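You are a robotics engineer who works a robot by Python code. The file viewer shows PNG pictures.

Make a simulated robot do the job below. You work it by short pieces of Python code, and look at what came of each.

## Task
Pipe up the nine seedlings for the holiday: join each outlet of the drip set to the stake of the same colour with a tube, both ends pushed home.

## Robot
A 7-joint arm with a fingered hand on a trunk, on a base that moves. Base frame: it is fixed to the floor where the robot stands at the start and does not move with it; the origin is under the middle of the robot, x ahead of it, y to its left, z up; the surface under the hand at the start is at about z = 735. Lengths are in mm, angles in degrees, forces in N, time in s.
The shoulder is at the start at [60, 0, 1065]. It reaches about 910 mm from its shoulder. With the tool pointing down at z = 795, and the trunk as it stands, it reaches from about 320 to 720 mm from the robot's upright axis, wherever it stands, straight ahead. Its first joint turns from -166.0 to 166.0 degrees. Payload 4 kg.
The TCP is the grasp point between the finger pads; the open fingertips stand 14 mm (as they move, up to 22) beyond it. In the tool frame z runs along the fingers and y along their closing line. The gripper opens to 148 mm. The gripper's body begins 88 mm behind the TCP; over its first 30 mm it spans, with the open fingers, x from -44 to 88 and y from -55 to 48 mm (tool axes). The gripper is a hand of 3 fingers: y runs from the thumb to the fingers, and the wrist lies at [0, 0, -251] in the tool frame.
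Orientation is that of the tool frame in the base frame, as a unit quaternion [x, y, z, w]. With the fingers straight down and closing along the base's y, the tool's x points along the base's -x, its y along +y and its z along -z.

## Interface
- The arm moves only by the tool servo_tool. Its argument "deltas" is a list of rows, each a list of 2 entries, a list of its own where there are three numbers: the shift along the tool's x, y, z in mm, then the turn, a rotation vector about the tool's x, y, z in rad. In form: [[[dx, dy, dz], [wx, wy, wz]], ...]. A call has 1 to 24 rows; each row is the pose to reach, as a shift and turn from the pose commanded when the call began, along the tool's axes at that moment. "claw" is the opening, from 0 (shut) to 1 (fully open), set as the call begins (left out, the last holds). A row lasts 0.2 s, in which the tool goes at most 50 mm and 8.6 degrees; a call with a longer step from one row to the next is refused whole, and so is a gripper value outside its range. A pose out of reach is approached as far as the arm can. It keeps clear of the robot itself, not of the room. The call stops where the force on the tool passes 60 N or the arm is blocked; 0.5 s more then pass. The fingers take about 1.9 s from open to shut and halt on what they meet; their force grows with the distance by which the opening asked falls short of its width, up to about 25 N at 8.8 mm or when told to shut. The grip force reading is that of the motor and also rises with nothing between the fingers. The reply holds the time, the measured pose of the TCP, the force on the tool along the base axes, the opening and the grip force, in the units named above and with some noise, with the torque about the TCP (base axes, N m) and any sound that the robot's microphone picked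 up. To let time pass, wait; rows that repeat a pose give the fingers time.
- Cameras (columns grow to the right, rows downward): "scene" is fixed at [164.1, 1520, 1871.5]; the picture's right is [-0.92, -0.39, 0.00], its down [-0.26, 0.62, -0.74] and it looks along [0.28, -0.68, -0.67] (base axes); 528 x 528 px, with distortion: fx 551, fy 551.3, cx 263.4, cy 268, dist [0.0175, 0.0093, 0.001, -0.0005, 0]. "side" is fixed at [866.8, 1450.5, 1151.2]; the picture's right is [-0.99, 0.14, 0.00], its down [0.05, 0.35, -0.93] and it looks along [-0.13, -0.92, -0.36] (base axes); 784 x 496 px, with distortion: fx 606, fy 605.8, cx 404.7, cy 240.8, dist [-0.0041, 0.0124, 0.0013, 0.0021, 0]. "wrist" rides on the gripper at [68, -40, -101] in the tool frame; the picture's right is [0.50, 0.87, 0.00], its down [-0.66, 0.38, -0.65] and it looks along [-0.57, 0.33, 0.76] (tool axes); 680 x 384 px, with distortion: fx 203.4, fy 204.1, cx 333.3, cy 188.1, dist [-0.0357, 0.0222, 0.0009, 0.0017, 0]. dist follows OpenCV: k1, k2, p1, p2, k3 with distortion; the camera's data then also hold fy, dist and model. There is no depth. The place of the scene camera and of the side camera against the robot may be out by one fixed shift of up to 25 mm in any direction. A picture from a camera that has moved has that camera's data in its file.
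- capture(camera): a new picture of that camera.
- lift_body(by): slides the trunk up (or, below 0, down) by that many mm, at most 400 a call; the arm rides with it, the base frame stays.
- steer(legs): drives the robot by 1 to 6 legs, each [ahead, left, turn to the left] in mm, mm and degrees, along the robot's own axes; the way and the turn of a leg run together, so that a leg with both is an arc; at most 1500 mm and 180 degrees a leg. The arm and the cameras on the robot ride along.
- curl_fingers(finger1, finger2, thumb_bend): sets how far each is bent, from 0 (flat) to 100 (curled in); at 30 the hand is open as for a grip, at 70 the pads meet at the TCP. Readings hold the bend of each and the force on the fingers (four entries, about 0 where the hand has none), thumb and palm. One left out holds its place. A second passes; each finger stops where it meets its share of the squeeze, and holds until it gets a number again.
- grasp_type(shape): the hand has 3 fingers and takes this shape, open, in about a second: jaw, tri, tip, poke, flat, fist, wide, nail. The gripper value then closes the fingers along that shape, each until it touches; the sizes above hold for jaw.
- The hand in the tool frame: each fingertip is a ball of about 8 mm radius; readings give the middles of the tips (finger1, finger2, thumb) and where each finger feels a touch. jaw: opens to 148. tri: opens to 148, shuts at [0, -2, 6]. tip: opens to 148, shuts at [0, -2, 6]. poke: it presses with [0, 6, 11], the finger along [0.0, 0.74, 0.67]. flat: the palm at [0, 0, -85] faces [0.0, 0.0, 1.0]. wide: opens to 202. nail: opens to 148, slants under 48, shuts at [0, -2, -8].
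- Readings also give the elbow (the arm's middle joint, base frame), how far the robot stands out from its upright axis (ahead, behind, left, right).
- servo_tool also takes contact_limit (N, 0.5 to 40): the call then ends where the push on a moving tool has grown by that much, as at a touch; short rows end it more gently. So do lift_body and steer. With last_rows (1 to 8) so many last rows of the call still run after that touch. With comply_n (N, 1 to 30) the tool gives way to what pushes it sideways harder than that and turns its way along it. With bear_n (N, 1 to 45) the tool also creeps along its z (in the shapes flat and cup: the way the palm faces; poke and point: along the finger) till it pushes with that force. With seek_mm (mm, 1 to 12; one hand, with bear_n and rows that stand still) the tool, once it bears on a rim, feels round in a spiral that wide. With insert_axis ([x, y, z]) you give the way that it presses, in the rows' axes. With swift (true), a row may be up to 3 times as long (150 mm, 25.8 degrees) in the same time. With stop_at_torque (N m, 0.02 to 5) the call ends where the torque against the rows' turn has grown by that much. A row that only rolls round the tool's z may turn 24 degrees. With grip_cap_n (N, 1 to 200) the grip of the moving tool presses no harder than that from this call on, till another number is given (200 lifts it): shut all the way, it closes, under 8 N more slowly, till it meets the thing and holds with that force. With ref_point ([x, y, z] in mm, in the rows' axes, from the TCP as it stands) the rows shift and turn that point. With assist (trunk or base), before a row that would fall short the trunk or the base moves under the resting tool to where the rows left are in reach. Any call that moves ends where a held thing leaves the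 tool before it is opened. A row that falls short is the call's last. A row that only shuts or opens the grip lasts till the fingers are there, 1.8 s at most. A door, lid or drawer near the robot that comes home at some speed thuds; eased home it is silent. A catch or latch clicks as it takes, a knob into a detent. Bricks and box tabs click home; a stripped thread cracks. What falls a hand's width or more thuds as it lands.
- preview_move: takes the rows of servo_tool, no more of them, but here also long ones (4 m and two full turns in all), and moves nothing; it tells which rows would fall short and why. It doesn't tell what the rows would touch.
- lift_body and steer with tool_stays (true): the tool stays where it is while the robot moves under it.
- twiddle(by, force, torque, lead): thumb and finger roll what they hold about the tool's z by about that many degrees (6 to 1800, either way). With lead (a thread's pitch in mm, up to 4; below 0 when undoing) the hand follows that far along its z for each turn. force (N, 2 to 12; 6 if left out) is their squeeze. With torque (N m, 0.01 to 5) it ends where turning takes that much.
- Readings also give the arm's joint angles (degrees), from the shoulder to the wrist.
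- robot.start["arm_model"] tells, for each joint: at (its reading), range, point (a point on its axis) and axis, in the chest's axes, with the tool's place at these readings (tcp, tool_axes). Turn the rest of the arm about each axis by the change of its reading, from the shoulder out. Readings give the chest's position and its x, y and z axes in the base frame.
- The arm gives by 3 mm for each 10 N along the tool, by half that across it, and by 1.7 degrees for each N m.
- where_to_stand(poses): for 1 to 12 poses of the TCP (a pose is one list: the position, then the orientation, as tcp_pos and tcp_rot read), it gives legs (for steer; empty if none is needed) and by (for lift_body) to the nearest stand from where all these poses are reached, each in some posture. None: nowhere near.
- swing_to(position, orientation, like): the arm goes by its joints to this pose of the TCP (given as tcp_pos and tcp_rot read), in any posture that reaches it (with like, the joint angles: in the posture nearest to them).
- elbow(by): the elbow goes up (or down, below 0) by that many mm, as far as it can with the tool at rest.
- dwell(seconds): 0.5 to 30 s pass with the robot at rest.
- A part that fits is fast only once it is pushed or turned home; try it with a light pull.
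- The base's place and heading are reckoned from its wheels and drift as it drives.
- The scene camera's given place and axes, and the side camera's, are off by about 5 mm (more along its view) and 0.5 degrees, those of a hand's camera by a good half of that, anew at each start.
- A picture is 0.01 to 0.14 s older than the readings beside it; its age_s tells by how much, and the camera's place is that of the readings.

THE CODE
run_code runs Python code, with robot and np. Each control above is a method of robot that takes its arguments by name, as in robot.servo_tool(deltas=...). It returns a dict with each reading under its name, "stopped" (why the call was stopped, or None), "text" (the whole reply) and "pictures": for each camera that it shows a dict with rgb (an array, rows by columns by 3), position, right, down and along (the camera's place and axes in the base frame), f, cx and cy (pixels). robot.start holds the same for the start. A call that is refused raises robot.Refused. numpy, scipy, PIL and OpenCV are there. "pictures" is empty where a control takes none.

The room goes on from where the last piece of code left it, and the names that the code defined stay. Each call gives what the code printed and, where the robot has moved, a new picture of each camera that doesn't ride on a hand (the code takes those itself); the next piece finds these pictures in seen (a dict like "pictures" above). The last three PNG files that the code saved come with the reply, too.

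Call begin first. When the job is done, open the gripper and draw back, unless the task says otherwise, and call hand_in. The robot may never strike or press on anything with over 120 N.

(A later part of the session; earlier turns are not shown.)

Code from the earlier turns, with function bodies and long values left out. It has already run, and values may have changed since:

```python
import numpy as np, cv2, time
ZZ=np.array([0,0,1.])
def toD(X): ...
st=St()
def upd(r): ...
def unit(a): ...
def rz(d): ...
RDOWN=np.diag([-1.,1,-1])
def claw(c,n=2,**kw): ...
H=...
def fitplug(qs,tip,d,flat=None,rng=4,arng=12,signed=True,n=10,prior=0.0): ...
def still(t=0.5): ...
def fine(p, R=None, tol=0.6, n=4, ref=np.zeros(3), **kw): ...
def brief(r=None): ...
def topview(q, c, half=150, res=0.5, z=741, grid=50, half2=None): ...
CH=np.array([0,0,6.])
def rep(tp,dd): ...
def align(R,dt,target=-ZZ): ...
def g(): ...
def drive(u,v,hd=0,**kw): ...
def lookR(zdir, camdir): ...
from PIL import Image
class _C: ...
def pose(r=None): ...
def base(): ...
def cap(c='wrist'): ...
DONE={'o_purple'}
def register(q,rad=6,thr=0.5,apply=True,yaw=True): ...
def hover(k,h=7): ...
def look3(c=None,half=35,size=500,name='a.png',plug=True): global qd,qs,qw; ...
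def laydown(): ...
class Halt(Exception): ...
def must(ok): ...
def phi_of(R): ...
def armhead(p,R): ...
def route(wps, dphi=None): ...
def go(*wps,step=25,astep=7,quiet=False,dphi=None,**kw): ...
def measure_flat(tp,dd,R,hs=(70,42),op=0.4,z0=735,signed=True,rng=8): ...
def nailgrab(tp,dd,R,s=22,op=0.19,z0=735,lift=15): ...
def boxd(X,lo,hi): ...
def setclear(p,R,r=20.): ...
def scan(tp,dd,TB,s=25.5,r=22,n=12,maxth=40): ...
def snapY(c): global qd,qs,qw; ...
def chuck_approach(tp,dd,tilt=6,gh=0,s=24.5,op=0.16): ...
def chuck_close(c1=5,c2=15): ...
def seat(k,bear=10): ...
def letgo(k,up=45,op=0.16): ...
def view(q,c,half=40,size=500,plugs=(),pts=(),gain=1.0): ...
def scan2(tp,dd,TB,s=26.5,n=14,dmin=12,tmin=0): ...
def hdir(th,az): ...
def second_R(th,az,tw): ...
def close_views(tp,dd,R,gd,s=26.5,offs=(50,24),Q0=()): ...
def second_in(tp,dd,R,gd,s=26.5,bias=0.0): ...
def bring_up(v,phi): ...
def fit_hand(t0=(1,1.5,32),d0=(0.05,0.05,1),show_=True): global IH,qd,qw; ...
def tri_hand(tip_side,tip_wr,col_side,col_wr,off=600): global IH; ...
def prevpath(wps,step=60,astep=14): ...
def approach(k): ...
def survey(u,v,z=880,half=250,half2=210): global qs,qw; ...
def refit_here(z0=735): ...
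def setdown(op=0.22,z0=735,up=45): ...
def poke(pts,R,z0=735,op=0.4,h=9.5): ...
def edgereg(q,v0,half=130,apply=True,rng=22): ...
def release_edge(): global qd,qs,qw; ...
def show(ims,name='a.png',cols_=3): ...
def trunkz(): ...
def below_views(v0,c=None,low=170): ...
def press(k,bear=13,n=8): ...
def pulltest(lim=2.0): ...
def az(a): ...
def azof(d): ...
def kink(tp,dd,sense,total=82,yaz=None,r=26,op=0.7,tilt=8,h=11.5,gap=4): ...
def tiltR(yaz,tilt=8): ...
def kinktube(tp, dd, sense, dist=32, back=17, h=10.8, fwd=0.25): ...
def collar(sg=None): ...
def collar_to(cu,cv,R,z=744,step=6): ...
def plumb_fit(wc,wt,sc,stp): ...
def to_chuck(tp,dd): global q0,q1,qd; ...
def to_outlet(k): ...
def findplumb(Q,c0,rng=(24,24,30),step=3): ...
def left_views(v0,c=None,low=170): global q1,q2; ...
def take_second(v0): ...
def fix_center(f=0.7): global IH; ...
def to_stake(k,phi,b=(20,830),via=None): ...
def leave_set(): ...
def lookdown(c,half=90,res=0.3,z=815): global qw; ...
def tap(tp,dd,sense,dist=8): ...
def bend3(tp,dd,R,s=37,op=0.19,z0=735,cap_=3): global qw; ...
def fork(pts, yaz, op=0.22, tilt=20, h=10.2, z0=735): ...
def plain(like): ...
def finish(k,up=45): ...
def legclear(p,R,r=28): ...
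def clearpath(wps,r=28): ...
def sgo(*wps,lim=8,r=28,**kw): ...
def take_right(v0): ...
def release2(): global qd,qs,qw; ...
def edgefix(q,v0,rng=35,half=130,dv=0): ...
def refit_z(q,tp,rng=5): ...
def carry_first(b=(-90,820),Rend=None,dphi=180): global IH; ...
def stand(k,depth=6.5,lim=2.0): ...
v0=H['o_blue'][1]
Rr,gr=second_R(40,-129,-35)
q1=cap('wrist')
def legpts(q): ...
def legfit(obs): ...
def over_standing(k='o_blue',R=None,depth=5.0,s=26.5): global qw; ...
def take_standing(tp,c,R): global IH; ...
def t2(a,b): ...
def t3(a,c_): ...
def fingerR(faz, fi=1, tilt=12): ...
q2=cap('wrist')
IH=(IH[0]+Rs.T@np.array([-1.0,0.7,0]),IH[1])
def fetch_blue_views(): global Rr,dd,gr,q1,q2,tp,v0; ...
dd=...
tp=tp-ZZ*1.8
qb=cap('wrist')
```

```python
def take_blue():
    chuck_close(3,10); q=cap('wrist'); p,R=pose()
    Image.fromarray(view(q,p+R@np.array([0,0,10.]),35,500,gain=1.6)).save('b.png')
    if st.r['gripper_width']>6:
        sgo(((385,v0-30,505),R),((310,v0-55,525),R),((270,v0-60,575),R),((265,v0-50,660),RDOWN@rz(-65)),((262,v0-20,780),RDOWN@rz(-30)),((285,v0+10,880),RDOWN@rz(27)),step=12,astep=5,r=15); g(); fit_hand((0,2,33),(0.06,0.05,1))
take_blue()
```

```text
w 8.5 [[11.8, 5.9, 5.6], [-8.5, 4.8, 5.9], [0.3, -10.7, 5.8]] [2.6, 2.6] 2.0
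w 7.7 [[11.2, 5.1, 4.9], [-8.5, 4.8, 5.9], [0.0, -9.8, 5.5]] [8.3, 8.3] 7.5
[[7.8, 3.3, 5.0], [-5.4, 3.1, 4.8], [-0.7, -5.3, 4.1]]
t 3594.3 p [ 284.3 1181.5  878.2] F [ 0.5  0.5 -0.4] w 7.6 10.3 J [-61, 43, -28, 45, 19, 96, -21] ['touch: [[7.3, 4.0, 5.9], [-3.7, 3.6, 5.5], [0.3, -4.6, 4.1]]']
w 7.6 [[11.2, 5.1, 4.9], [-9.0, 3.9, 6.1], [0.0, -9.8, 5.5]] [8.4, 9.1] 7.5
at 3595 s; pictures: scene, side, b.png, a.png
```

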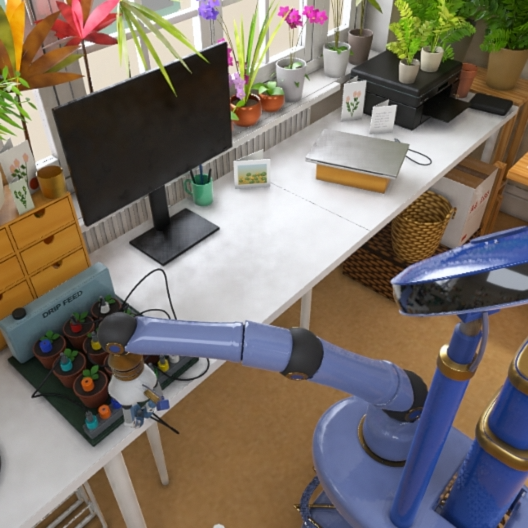

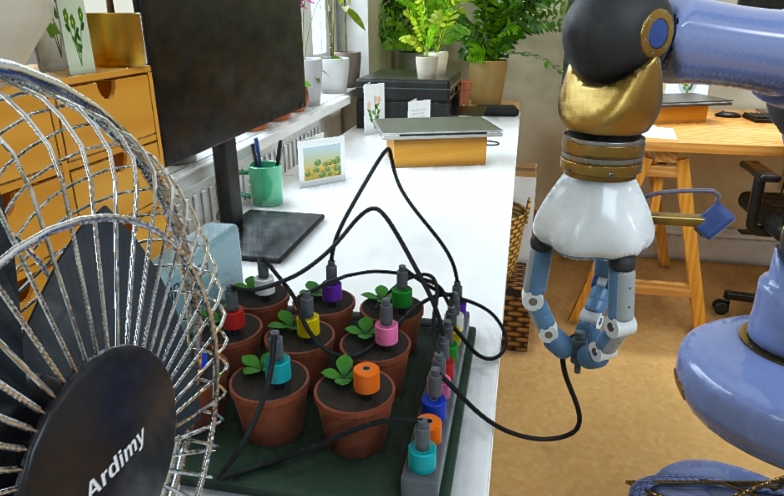

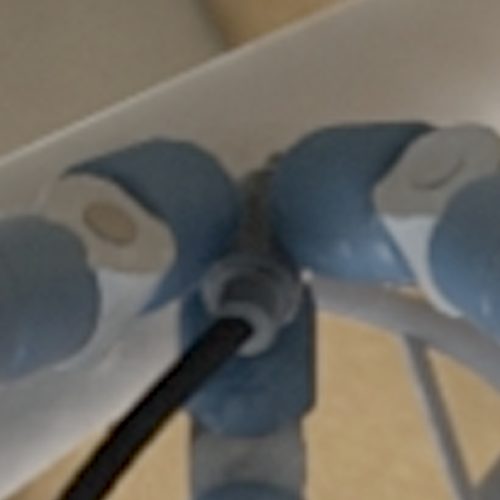

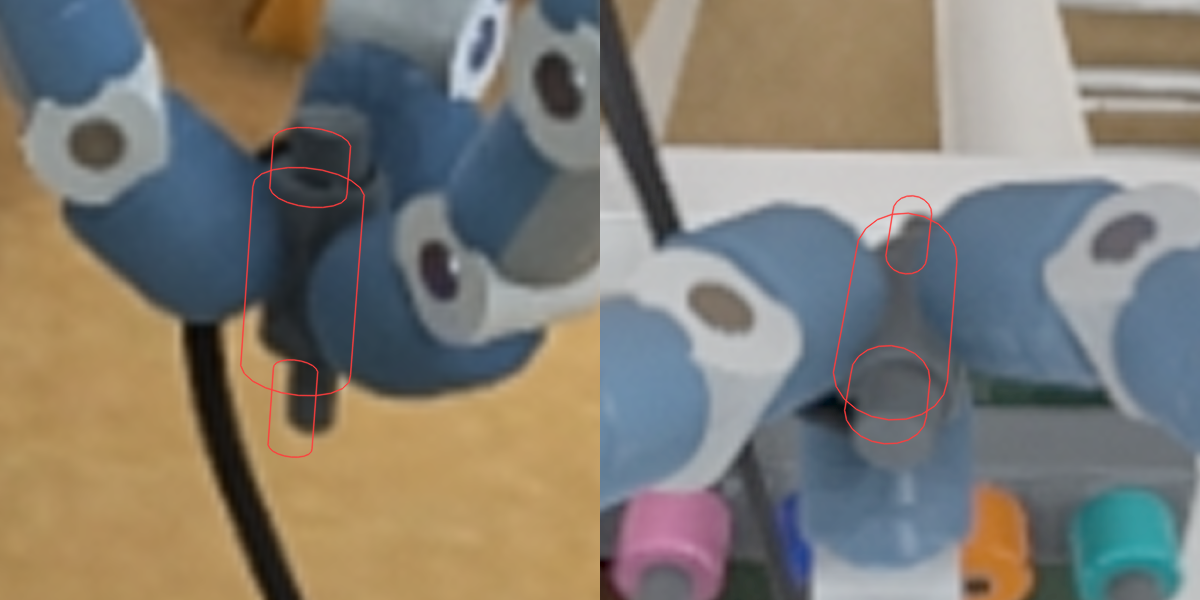

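```python
t,d=tri_hand((310,424),(920,232),(332,120),(892,437)); fix_center()
drive(-85,830,tool_stays=True); upd(robot.lift_body(by=1040-trunkz(),tool_stays=True)); brief()
R9=align(RDOWN@rz(150),IH[1]); k='o_orange'; DONE.add('o_blue')
go(((300,1205,890),R9),dphi=123,step=10,astep=5); g()
go((H[k]+np.array([-35,0,65])-R9@IH[0],R9),(H[k]+ZZ*55-R9@IH[0],R9),step=10,quiet=True); still(); register(cap('wrist'),rad=9); look3(H[k]+ZZ*25,half=60)
```

```text
[array([-0.8, -0.7]), array([ 0.5, -1.1])] [array([-0.6, -0.6]), array([ 0.5, -1. ])] len 38.6
tip in tool [ 1.6  2.7 28.2] dir [0.06, 0.06, 1.0] theta 5 axis at z=6: [0.3 1.4 6. ] s=22.3
centre [1.3 0.9] axis [0.3 1.3] lam -2.0 IH [ 2.3  2.3 27.1] [0.06, 0.06, 1.0]
base [-84.6 827.4   0.5] t 3598.0 p [ 283.7 1181.8  878.6] F [ 0.1  0.6 -0.8] w 7.6 10.5 J [-72, 21, -33, 80, 12, 82, -23] ['touch: [[7.5, 3.8, 5.5], [-5.0, 3.0, 6.1], [0.3, -4.9, 5.5]]']
t 3601.4 p [ 284.  1180.6  879.6] F [-0.3 -0.5 -0.2] w 7.6 10.0 J [-69, 32, -28, 101, 19, 51, -30] ['touch: [[7.4, 4.5, 5.0], [-4.6, 3.8, 6.3], [-0.2, -4.5, 5.0]]']
t 3608.1 p [ 298.6 1206.4  889.6] F [ 0.6  0.2 -0.7] w 7.6 10.0 J [-80, 46, -52, 90, 42, 67, 78] ['touch: [[7.0, 4.4, 5.7], [-4.9, 2.7, 6.6], [0.2, -4.4, 4.4]]']
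w 7.6 [[11.2, 5.1, 4.9], [-9.0, 3.9, 6.1], [0.0, -9.8, 5.5]] [8.6, 9.0] 7.5
reg [('o_orange', [0.0, -0.5]), ('s_orange', [-0.2, 0.8])]
shift [-0.2  0.3] yaw 0.07 n 2
at 3612 s; pictures: scene, side, a.png
```

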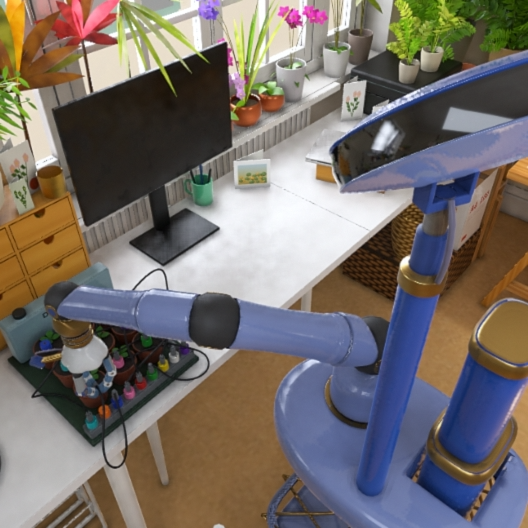

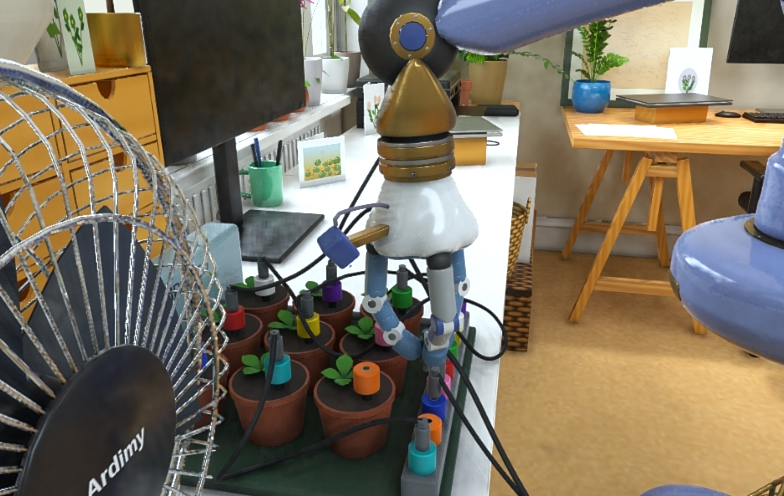

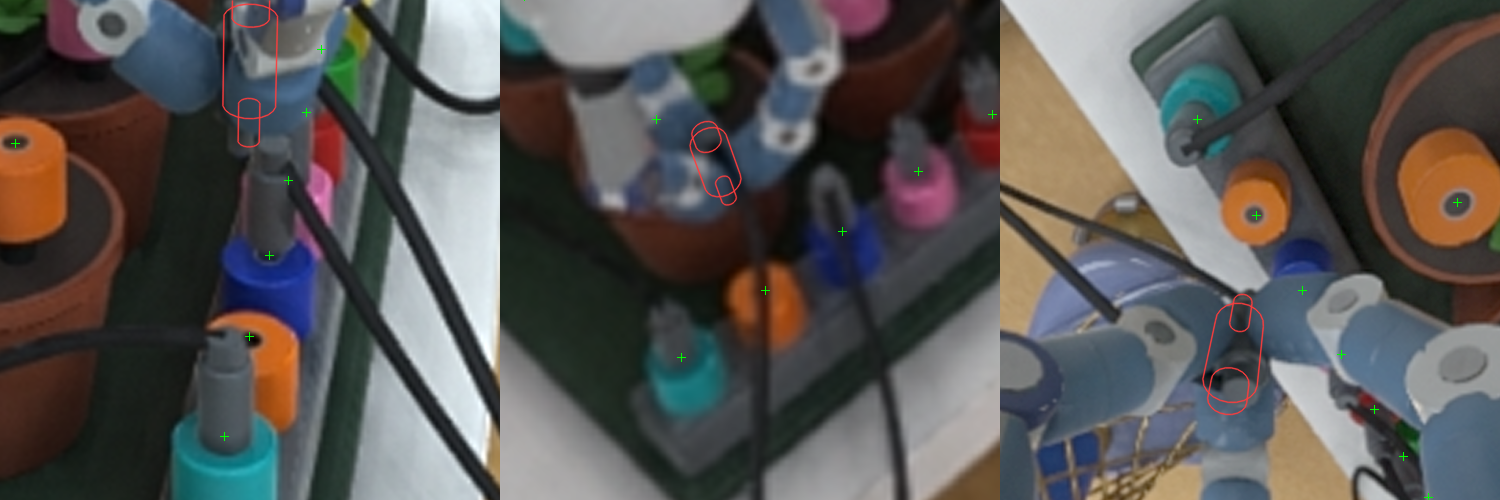

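```python
p,R=pose(); IH=(IH[0]+R.T@np.array([1.0,0,-1.5]),unit([0.04,0.03,1])); approach(k)
```

```text
reg [('o_orange', [-1.0, -0.5]), ('s_orange', [-1.0, 0.5])]
shift [-1.   0.1] yaw 0.07 n 2
hover err [ 0.1 -0.3 -0. ]
w 7.6 [[11.2, 5.1, 4.9], [-9.0, 3.9, 6.1], [0.0, -9.8, 5.5]] [8.6, 8.9] 7.5
at 3617 s; pictures: scene, side, a.png
```

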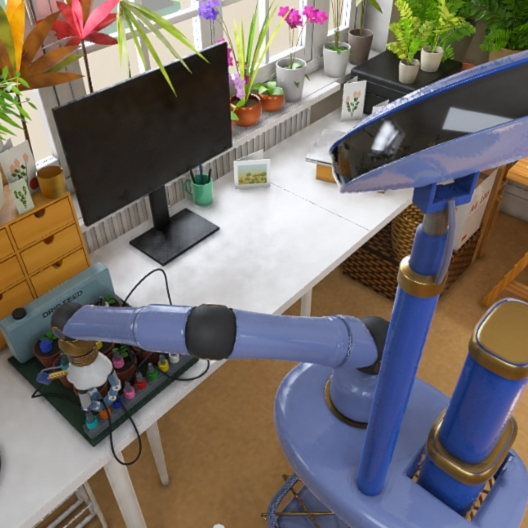

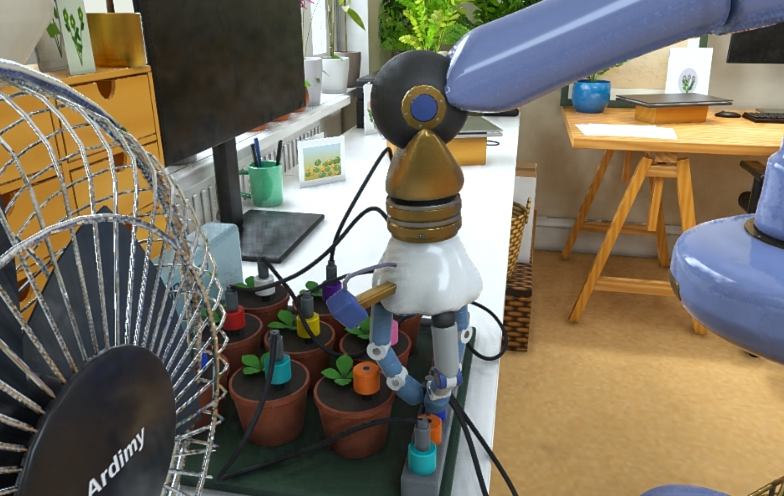

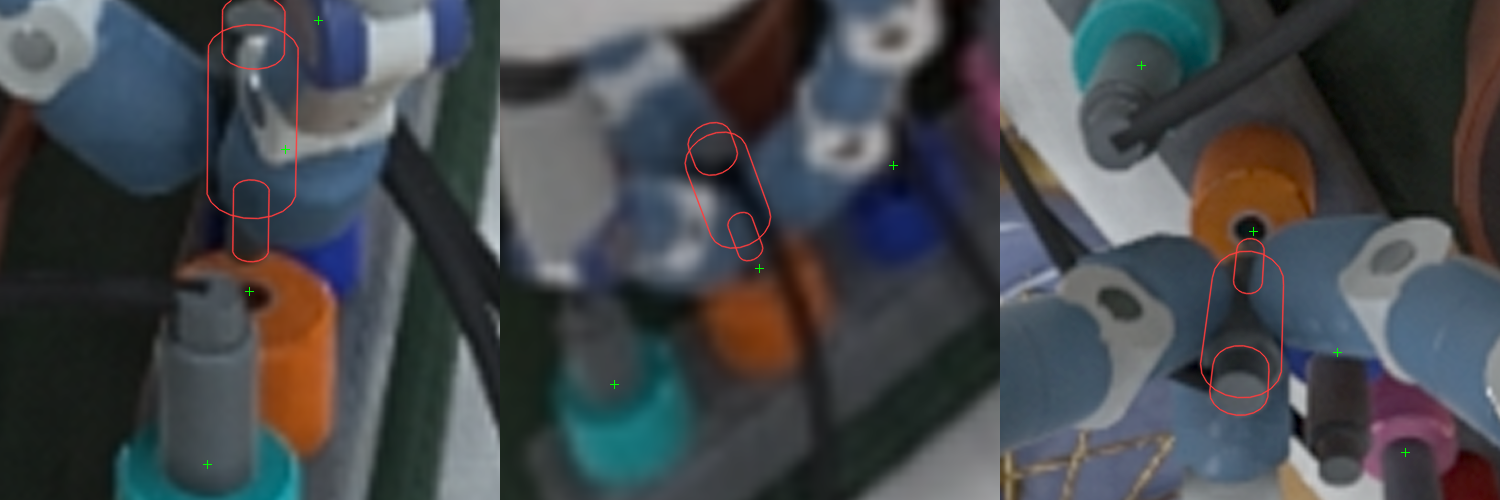

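```python
claw(0,n=3,grip_cap_n=16); g(); finish(k,up=55)
```

```text
w 7.7 [[10.4, 5.1, 5.0], [-9.0, 3.9, 6.1], [0.2, -8.5, 4.6]] [14.3, 14.1] 12.9
touch: tip rel [-0.3  0.2 -3.7] stopped in row 15: the force on the tool changed by as much as was asked; the commanded pose now lies on the row's line, as far along as the tool got [-0.9  0.1  0.3] None
w 8.0 [[10.4, 5.1, 5.0], [-9.3, 3.9, 4.5], [0.2, -8.5, 4.6]] [15.0, 15.0] 13.8
seek: tip rel [ -0.4   0.6 -11. ]
t 3630.3 p [ 406.8 1206.2  812.3] F [-1.   0.4  5.7] w 8.7 16.5 J [-63, 62, -46, 70, 46, 67, 75] ['touch: [[6.1, 2.7, 5.4], [-5.2, 2.8, 6.3], [0.2, -4.9, 3.8]]', 'the tool went since the first touch: [-0.4, 0.1, -5.6]', 'heard: snap', 'stopped in row 6: it sank and bears again, or is held from two sides; the commanded pose is now the measured o']
w 8.7 [[10.4, 5.1, 5.0], [-9.3, 3.9, 4.5], [0.2, -8.5, 4.6]] [17.3, 15.4] 13.2
heard snap
pull [(812.4, -1.9), (812.6, -3.8)] None
at 3636 s; pictures: scene, side, a.png
```

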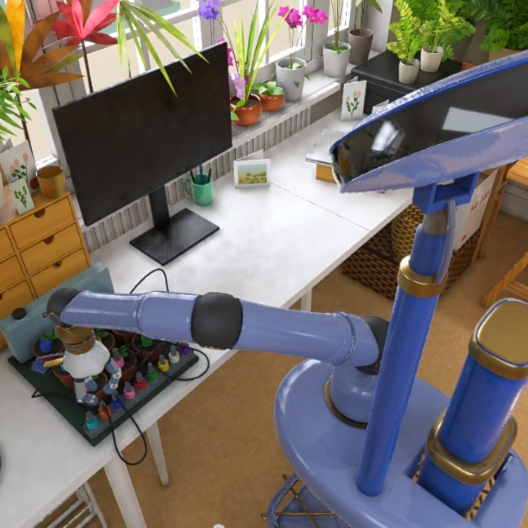

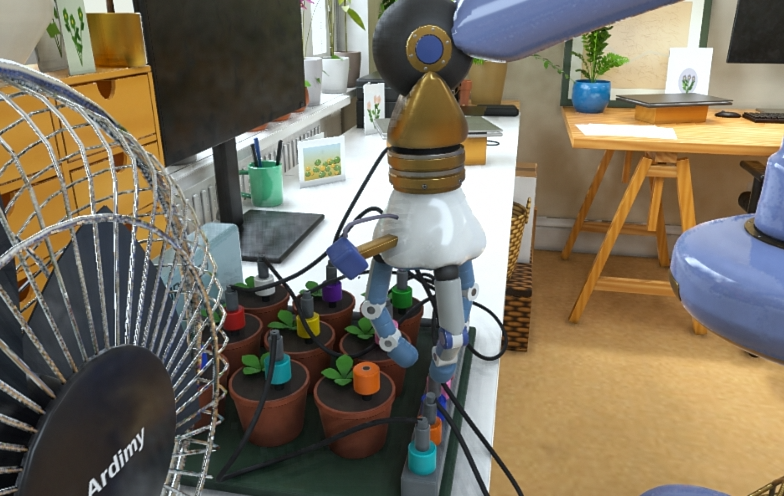

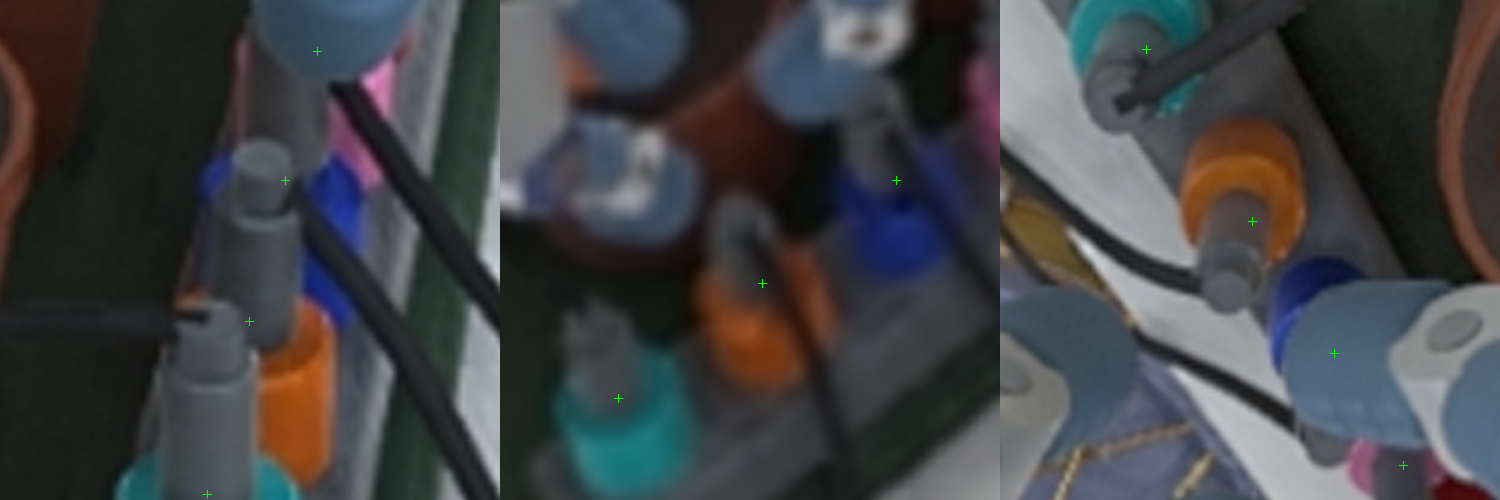

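```python
tp,c,R=over_standing(); g()
```

```text
reg [('s_orange', [-1.0, 0.2])]
shift [-1.   0.2] yaw 0.00 n 1
reg [('s_orange', [1.8, -1.0])]
shift [ 1.7 -1. ] yaw 0.00 n 1
w 23.0 [[16.3, 10.1, 6.7], [-16.7, 9.5, 5.7], [0.2, -19.9, 6.8]] [0.0, 0.1] 0.1
at 3639 s; pictures: scene, side, a.png
```

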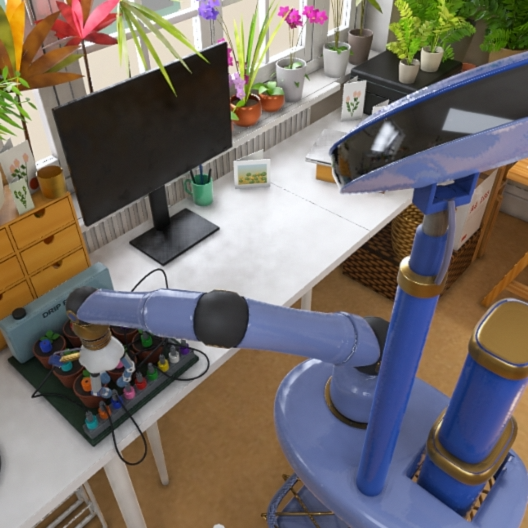

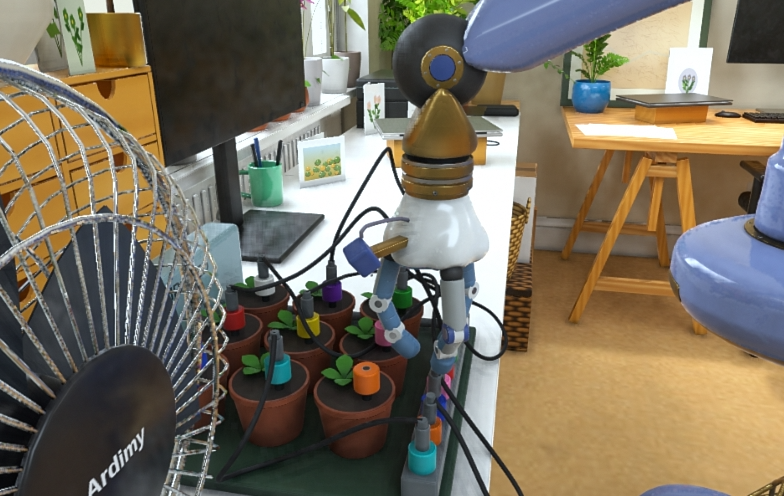

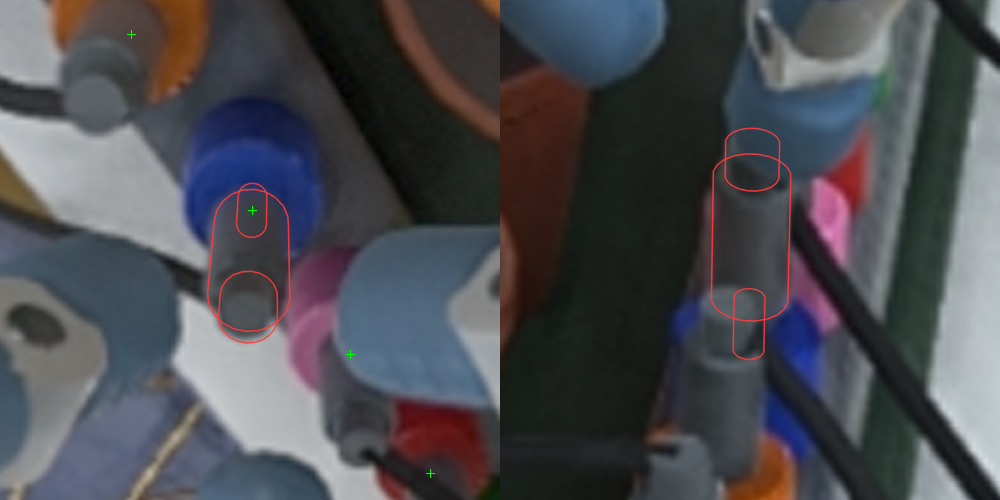

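```python
take_standing(tp,c,R); DONE.discard('o_blue')
if st.r['gripper_width']>5:
    go(((385,1185,925),RDOWN@rz(160)),step=10,quiet=True); drive(-10,885,tool_stays=True)
    go(((372,1285,935),RDOWN@rz(185)),step=10,astep=4,quiet=True); still(0.8); g(); print(st.r['joint angles'])
    qw=cap('wrist'); Image.fromarray(qw['rgb']).resize((1360,768),Image.LANCZOS).save('b.png')
    fit_hand(IH[0],IH[1])
```

```text
err [ 0.4  0.5 -0.8]
w 7.0 [[10.6, 5.9, 5.9], [-11.9, 7.4, 5.9], [-0.2, -12.5, 5.9]] [3.1, 4.3] 4.2
w 6.9 [[10.6, 5.8, 6.1], [-11.1, 6.3, 5.5], [-0.2, -11.1, 5.9]] [7.7, 8.9] 9.4
[[4.6, 2.7, 5.8], [-5.4, 3.8, 6.3], [-0.1, -5.6, 6.0]]
F [-0.6  0.   0.1]
(array([-0.4, -0.2, 32.1]), array([0., 0., 1.]))
[(821.6, -2.0, None), (824.2, -0.1, None), (825.6, -0.9, None), (827.4, -0.1, None), (827.1, -0.2, None), (829.6, 0.1, None), (829.6, -0.7, None), (831.3, 0.1, None), (833.7, -0.2, None), (836.0, 0.1, None)]
w 7.5 [[10.4, 5.2, 5.6], [-11.4, 6.4, 5.8], [-0.1, -10.8, 5.8]] [9.8, 9.8] 10.0
base [ -8.6 880.6   1.1] t 3659.9 p [ 387.8 1187.5  926.4] F [-1.1  0.2 -0.1] w 7.5 10.0 J [-84, 37, -60, 102, 36, 63, 82] ['touch: [[5.2, 3.0, 5.5], [-5.8, 5.8, 5.8], [0.3, -5.3, 5.5]]']
w 7.5 [[10.4, 5.2, 5.6], [-11.4, 6.4, 5.8], [-0.1, -10.8, 5.8]] [9.8, 9.6] 9.7
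[-87.7, 46.5, -61.2, 86.7, 42.0, 71.8, 116.9]
at 3664 s; pictures: scene, side, b.png, a.png
```

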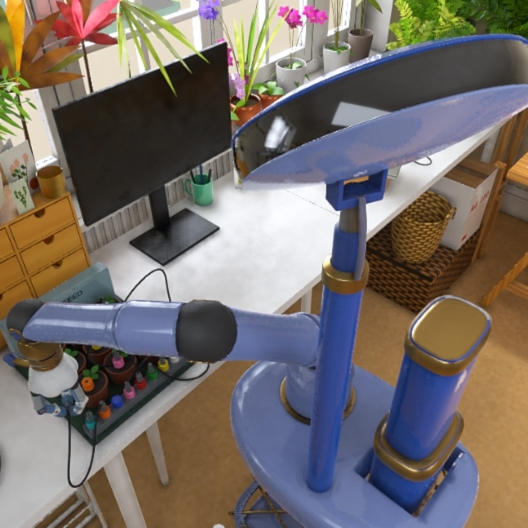

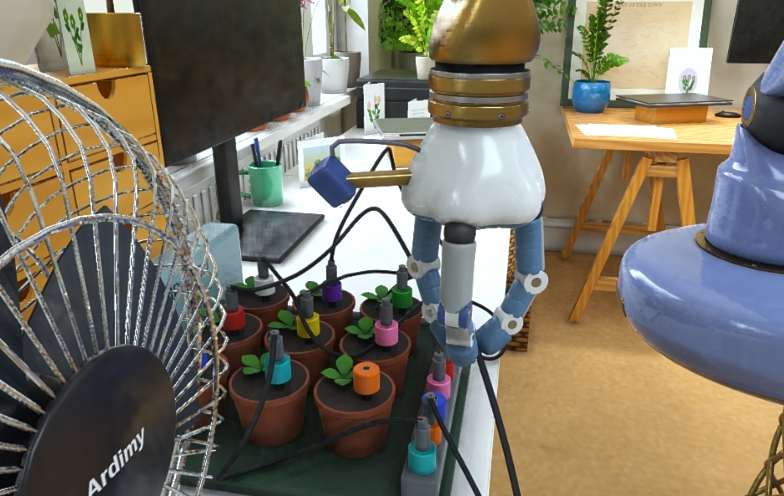

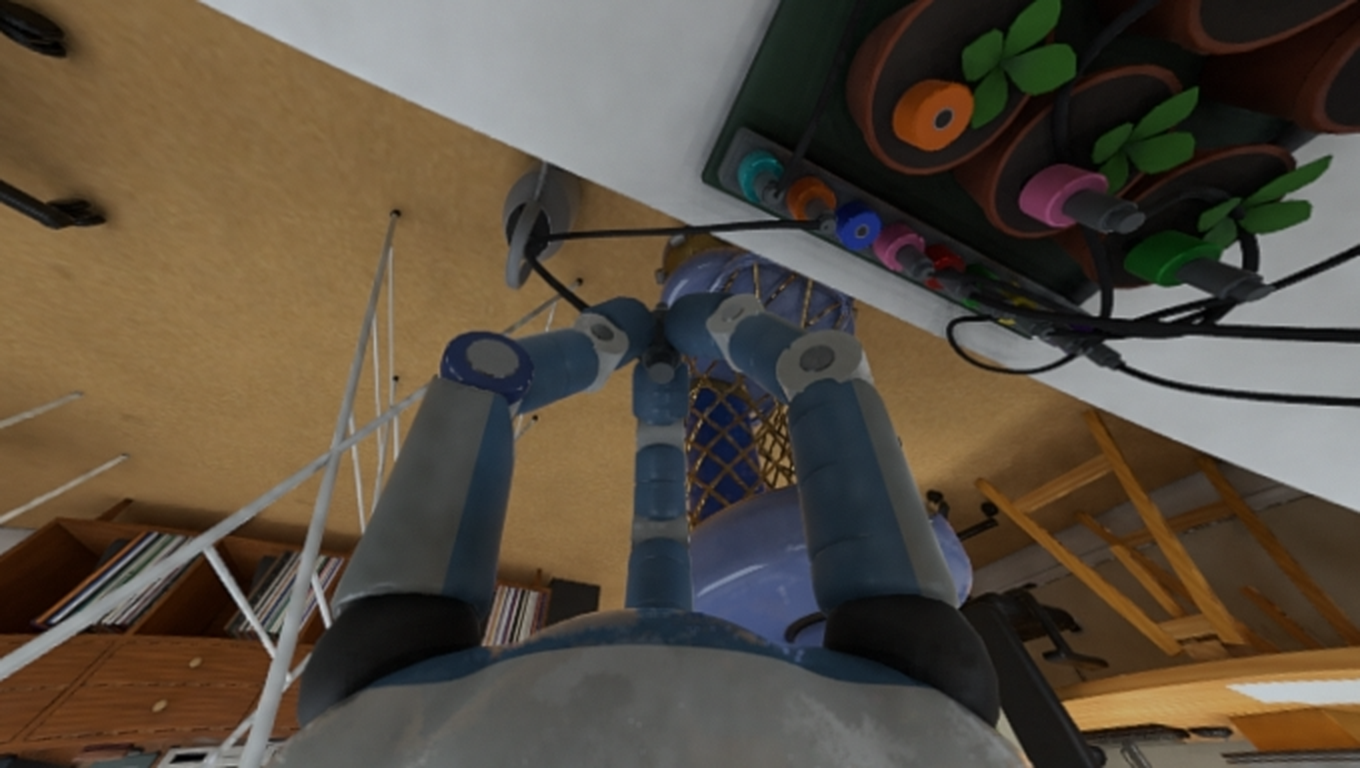

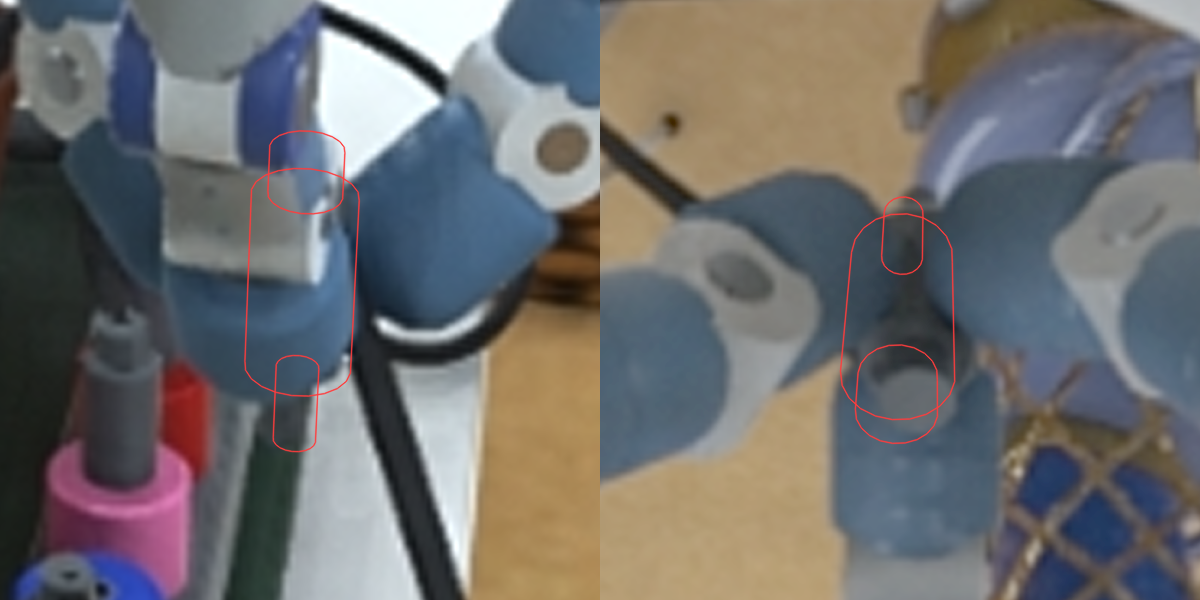

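```python
IH=(np.array([1.25,0.85,32.5]),unit([-0.005,-0.01,1])); k='s_orange'
R9=align(RDOWN@rz(210),IH[1])
go(((440,1295,975),R9),((480,1260,975),R9),(H[k]+ZZ*60-R9@IH[0],R9),step=10,astep=4,quiet=True); still(); print(st.r['joint angles'])
q=register(cap('wrist'),rad=9); look3(H[k]+ZZ*10,half=110); g()
```

```text
[-73.3, 51.4, -65.0, 83.1, 46.3, 75.5, 126.7]
reg [('s_orange', [-2.0, 0.5])]
shift [-2.   0.5] yaw 0.00 n 1
w 7.6 [[10.4, 5.2, 5.6], [-11.4, 6.4, 5.8], [0.2, -9.9, 6.3]] [10.0, 9.9] 9.3
at 3671 s; pictures: scene, side, a.png
```

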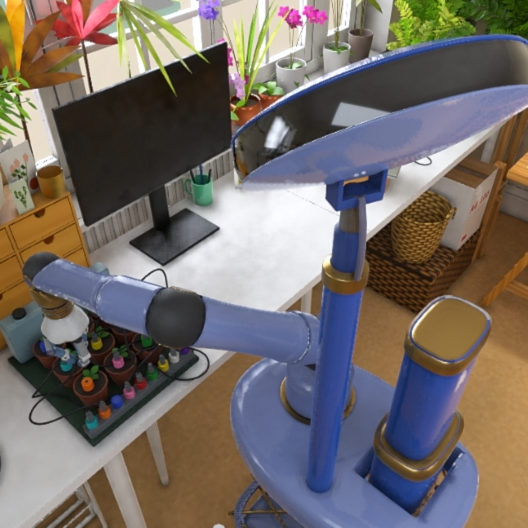

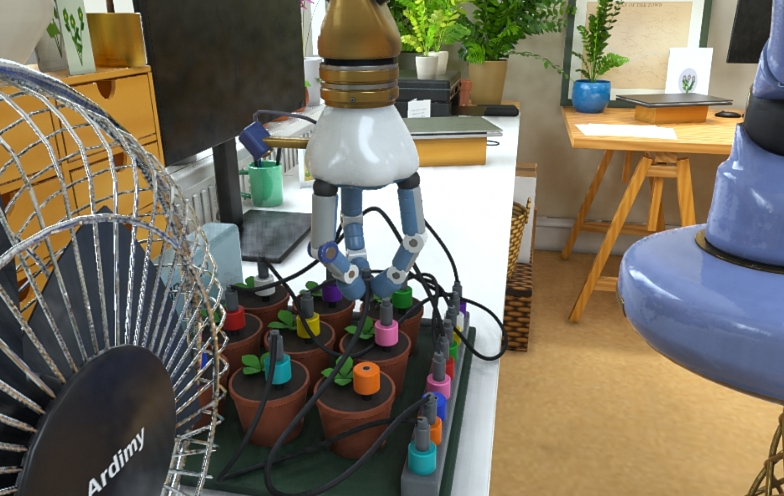

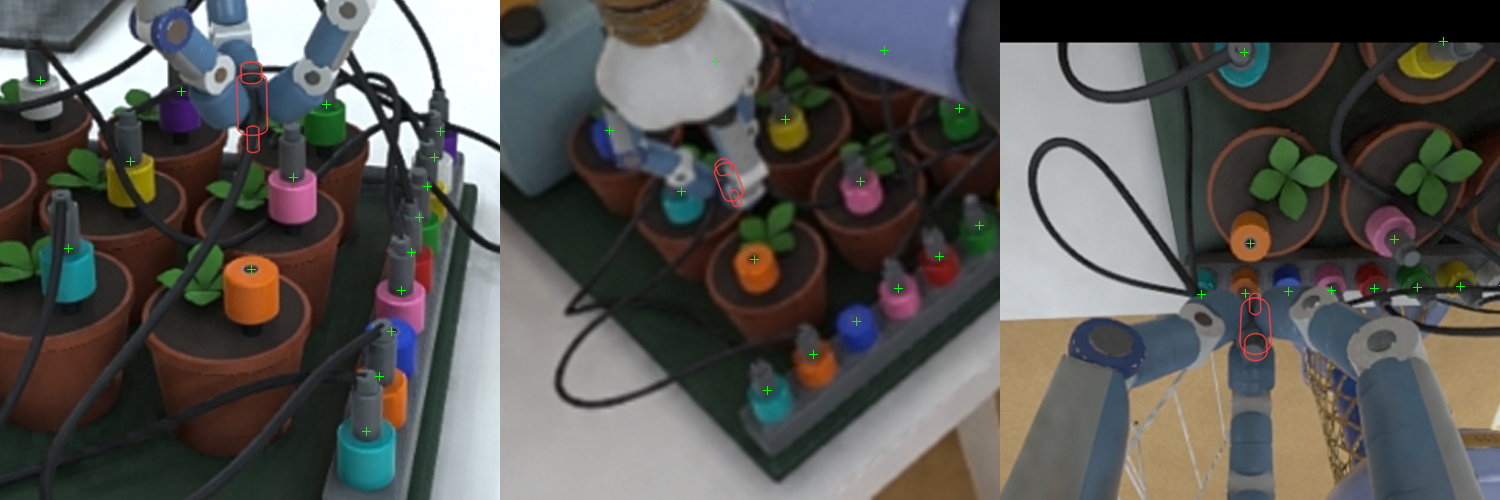

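```python
approach(k)
```

```text
reg [('s_orange', [1.8, -0.8])]
shift [ 1.8 -0.8] yaw 0.00 n 1
hover err [-0.1 -0.  -0.1]
w 7.6 [[10.4, 5.2, 5.6], [-11.4, 6.4, 5.8], [0.2, -9.9, 6.3]] [10.0, 9.7] 9.4
at 3676 s; pictures: scene, side, a.png
```

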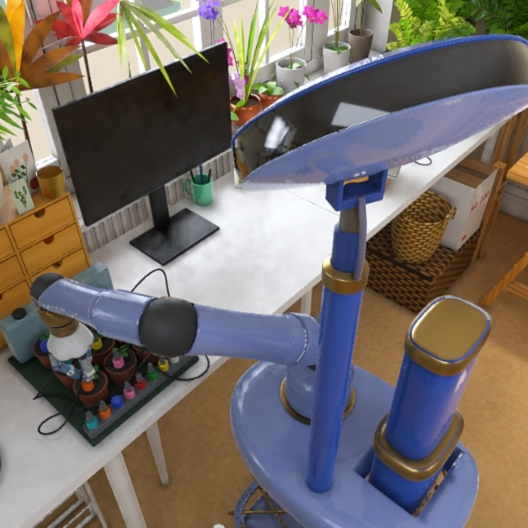

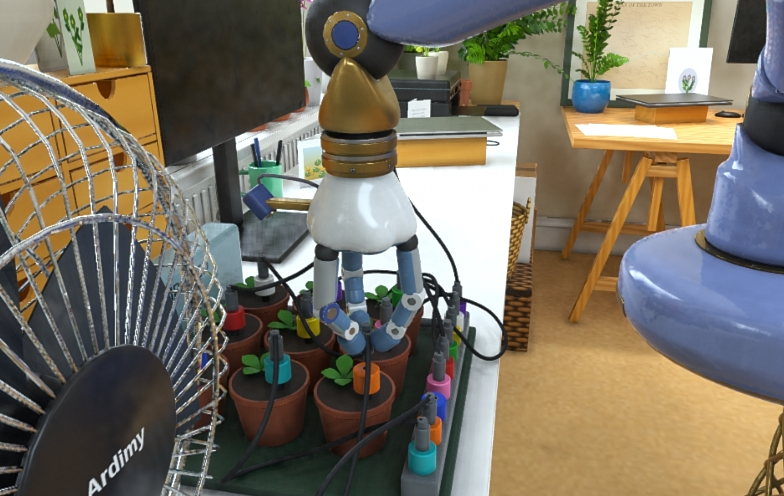

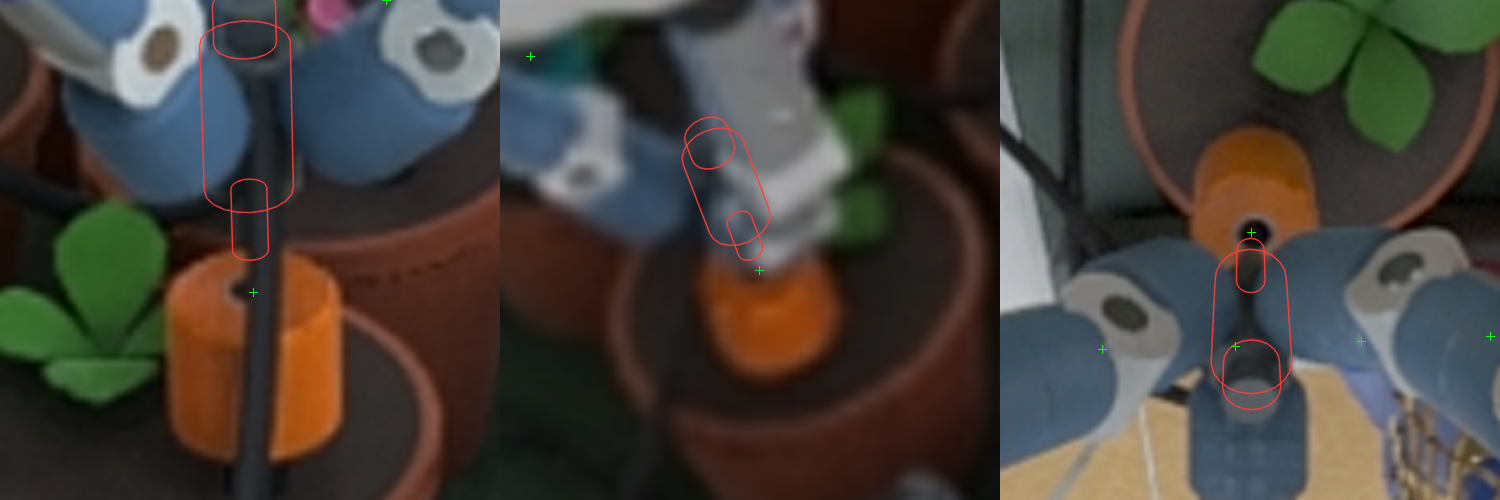

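```python
p,R=pose(); IH=(IH[0]+R.T@np.array([-1.2,0,0]),IH[1]); claw(0,n=3,grip_cap_n=15); hover(k,h=5); finish(k,up=60)
```

```text
hover err [ 0.7 -0.8 -1.2]
touch: tip rel [-0.3  0.2 -4.2] stopped in row 14: the force on the tool changed by as much as was asked; the commanded pose now lies on the row's line, as far along as the tool got [ 1.  -0.8 -0.8] None
w 6.8 [[8.0, 3.9, 3.9], [-8.7, 6.3, 4.9], [0.6, -6.5, 4.9]] [11.6, 8.3] 7.5
seek: tip rel [  2.   -0.4 -10.1]
t 3699.7 p [ 472.5 1200.4  860.5] F [ 0.5 -0.8  5.5] w 5.9 15.0 J [-70, 56, -59, 86, 50, 68, 124] ['touch: [[5.1, 4.1, 8.7], [-7.1, 4.6, 5.1], [-0.9, -3.5, 5.9]]', 'the tool went since the first touch: [0.2, -2.1, -4.4]']
w 5.9 [[8.4, 2.7, 3.6], [-8.7, 6.3, 4.9], [0.6, -6.5, 4.9]] [12.6, 10.3] 9.7
heard None
press: tip rel [  2.5  -1.9 -12.4]
t 3701.5 p [ 473.1 1198.8  858.2] F [ 0.2 -0.4  9.6] w 5.9 15.1 J [-70, 56, -58, 86, 50, 68, 124] ['touch: [[4.7, 3.7, 8.1], [-7.3, 5.2, 4.3], [-1.8, -4.2, 5.0]]', 'heard: snap']
w 5.9 [[8.4, 2.7, 3.6], [-8.7, 6.3, 4.9], [-0.3, -7.0, 4.0]] [12.5, 11.8] 10.0
heard snap
pull [(858.3, 8.0), (858.3, 6.1), (858.4, 3.7), (857.6, -0.1), (857.8, -1.8), (857.8, -2.7)] None
at 3710 s; pictures: scene, side, a.png
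```

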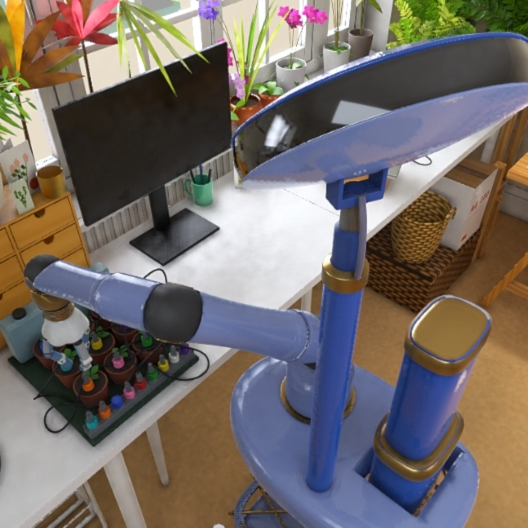

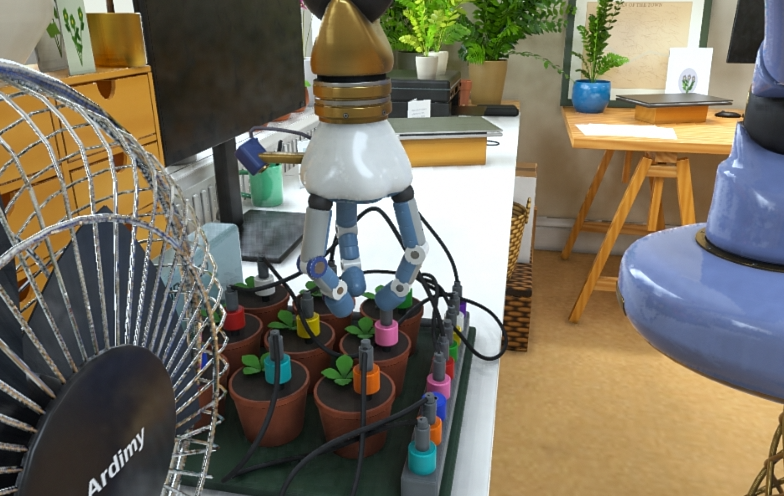

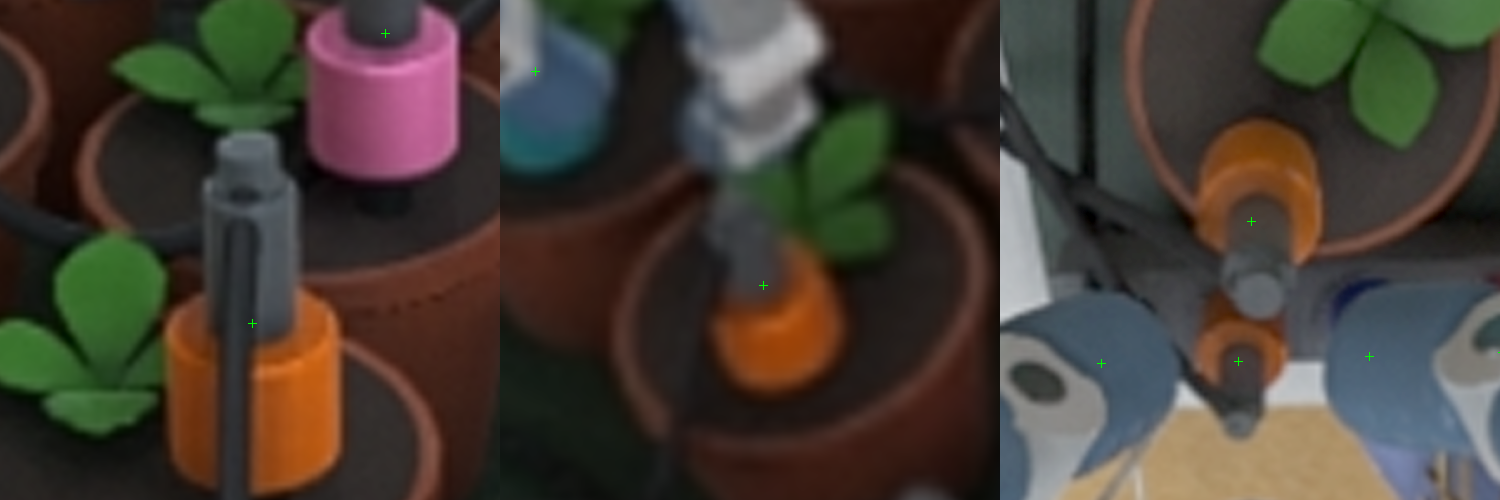

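```python
leave_set()
try: plain([0,-10,0,122,0,68,-70])
except robot.Refused as e: print(e)
drive(-55,-150); claw(1.0,n=1); go(((400,-360,980),lookR(unit((-0.2,0,-0.97)),(-1,0,0))),step=25); still()
qw=cap('wrist'); edgefix(qw,-360,rng=40,half=200); qw=cap('wrist'); qA2=qw; print(base())
show([topview(qw,(560,-380),half=300,res=0.6,half2=240)],'b.png')
```

```text
base [-43.8 886.8   1.4] t 3719.5 p [ 366.8  951.2 1068.6] F [ 0.1  0.1 -0.7] w 22.7 0.1 J [-53, 0, -45, 107, 0, 73, -80] []
t 3722.2 p [ 312.3  940.7 1040.3] F [ 0.2 -0.5 -0.2] w 22.7 0.1 J [-12, -9, -3, 121, 0, 68, -80] []
elbow [ -22.5  884.3 1379.7]
base [ -54.5 -125.2    2.1] t 3728.5 p [ 297.4  -67.4 1041.3] F [ 0.3 -0.3 -0.2] w 22.7 0.0 J [-12, -9, -3, 121, 0, 68, -80] []
t 3733.6 p [ 401.5 -359.9  978.5] F [ 0.4  0.1 -0.3] w 147.0 0.1 J [15, 30, -22, 84, 4, 77, -94] []
edge at 387.3 slope -1.27 deg, n=140, inside False, span 400
(-77.39027150627714, -115.2759277400955, 0.8121225528201936)
at 3734 s; pictures: scene, side, b.png
```

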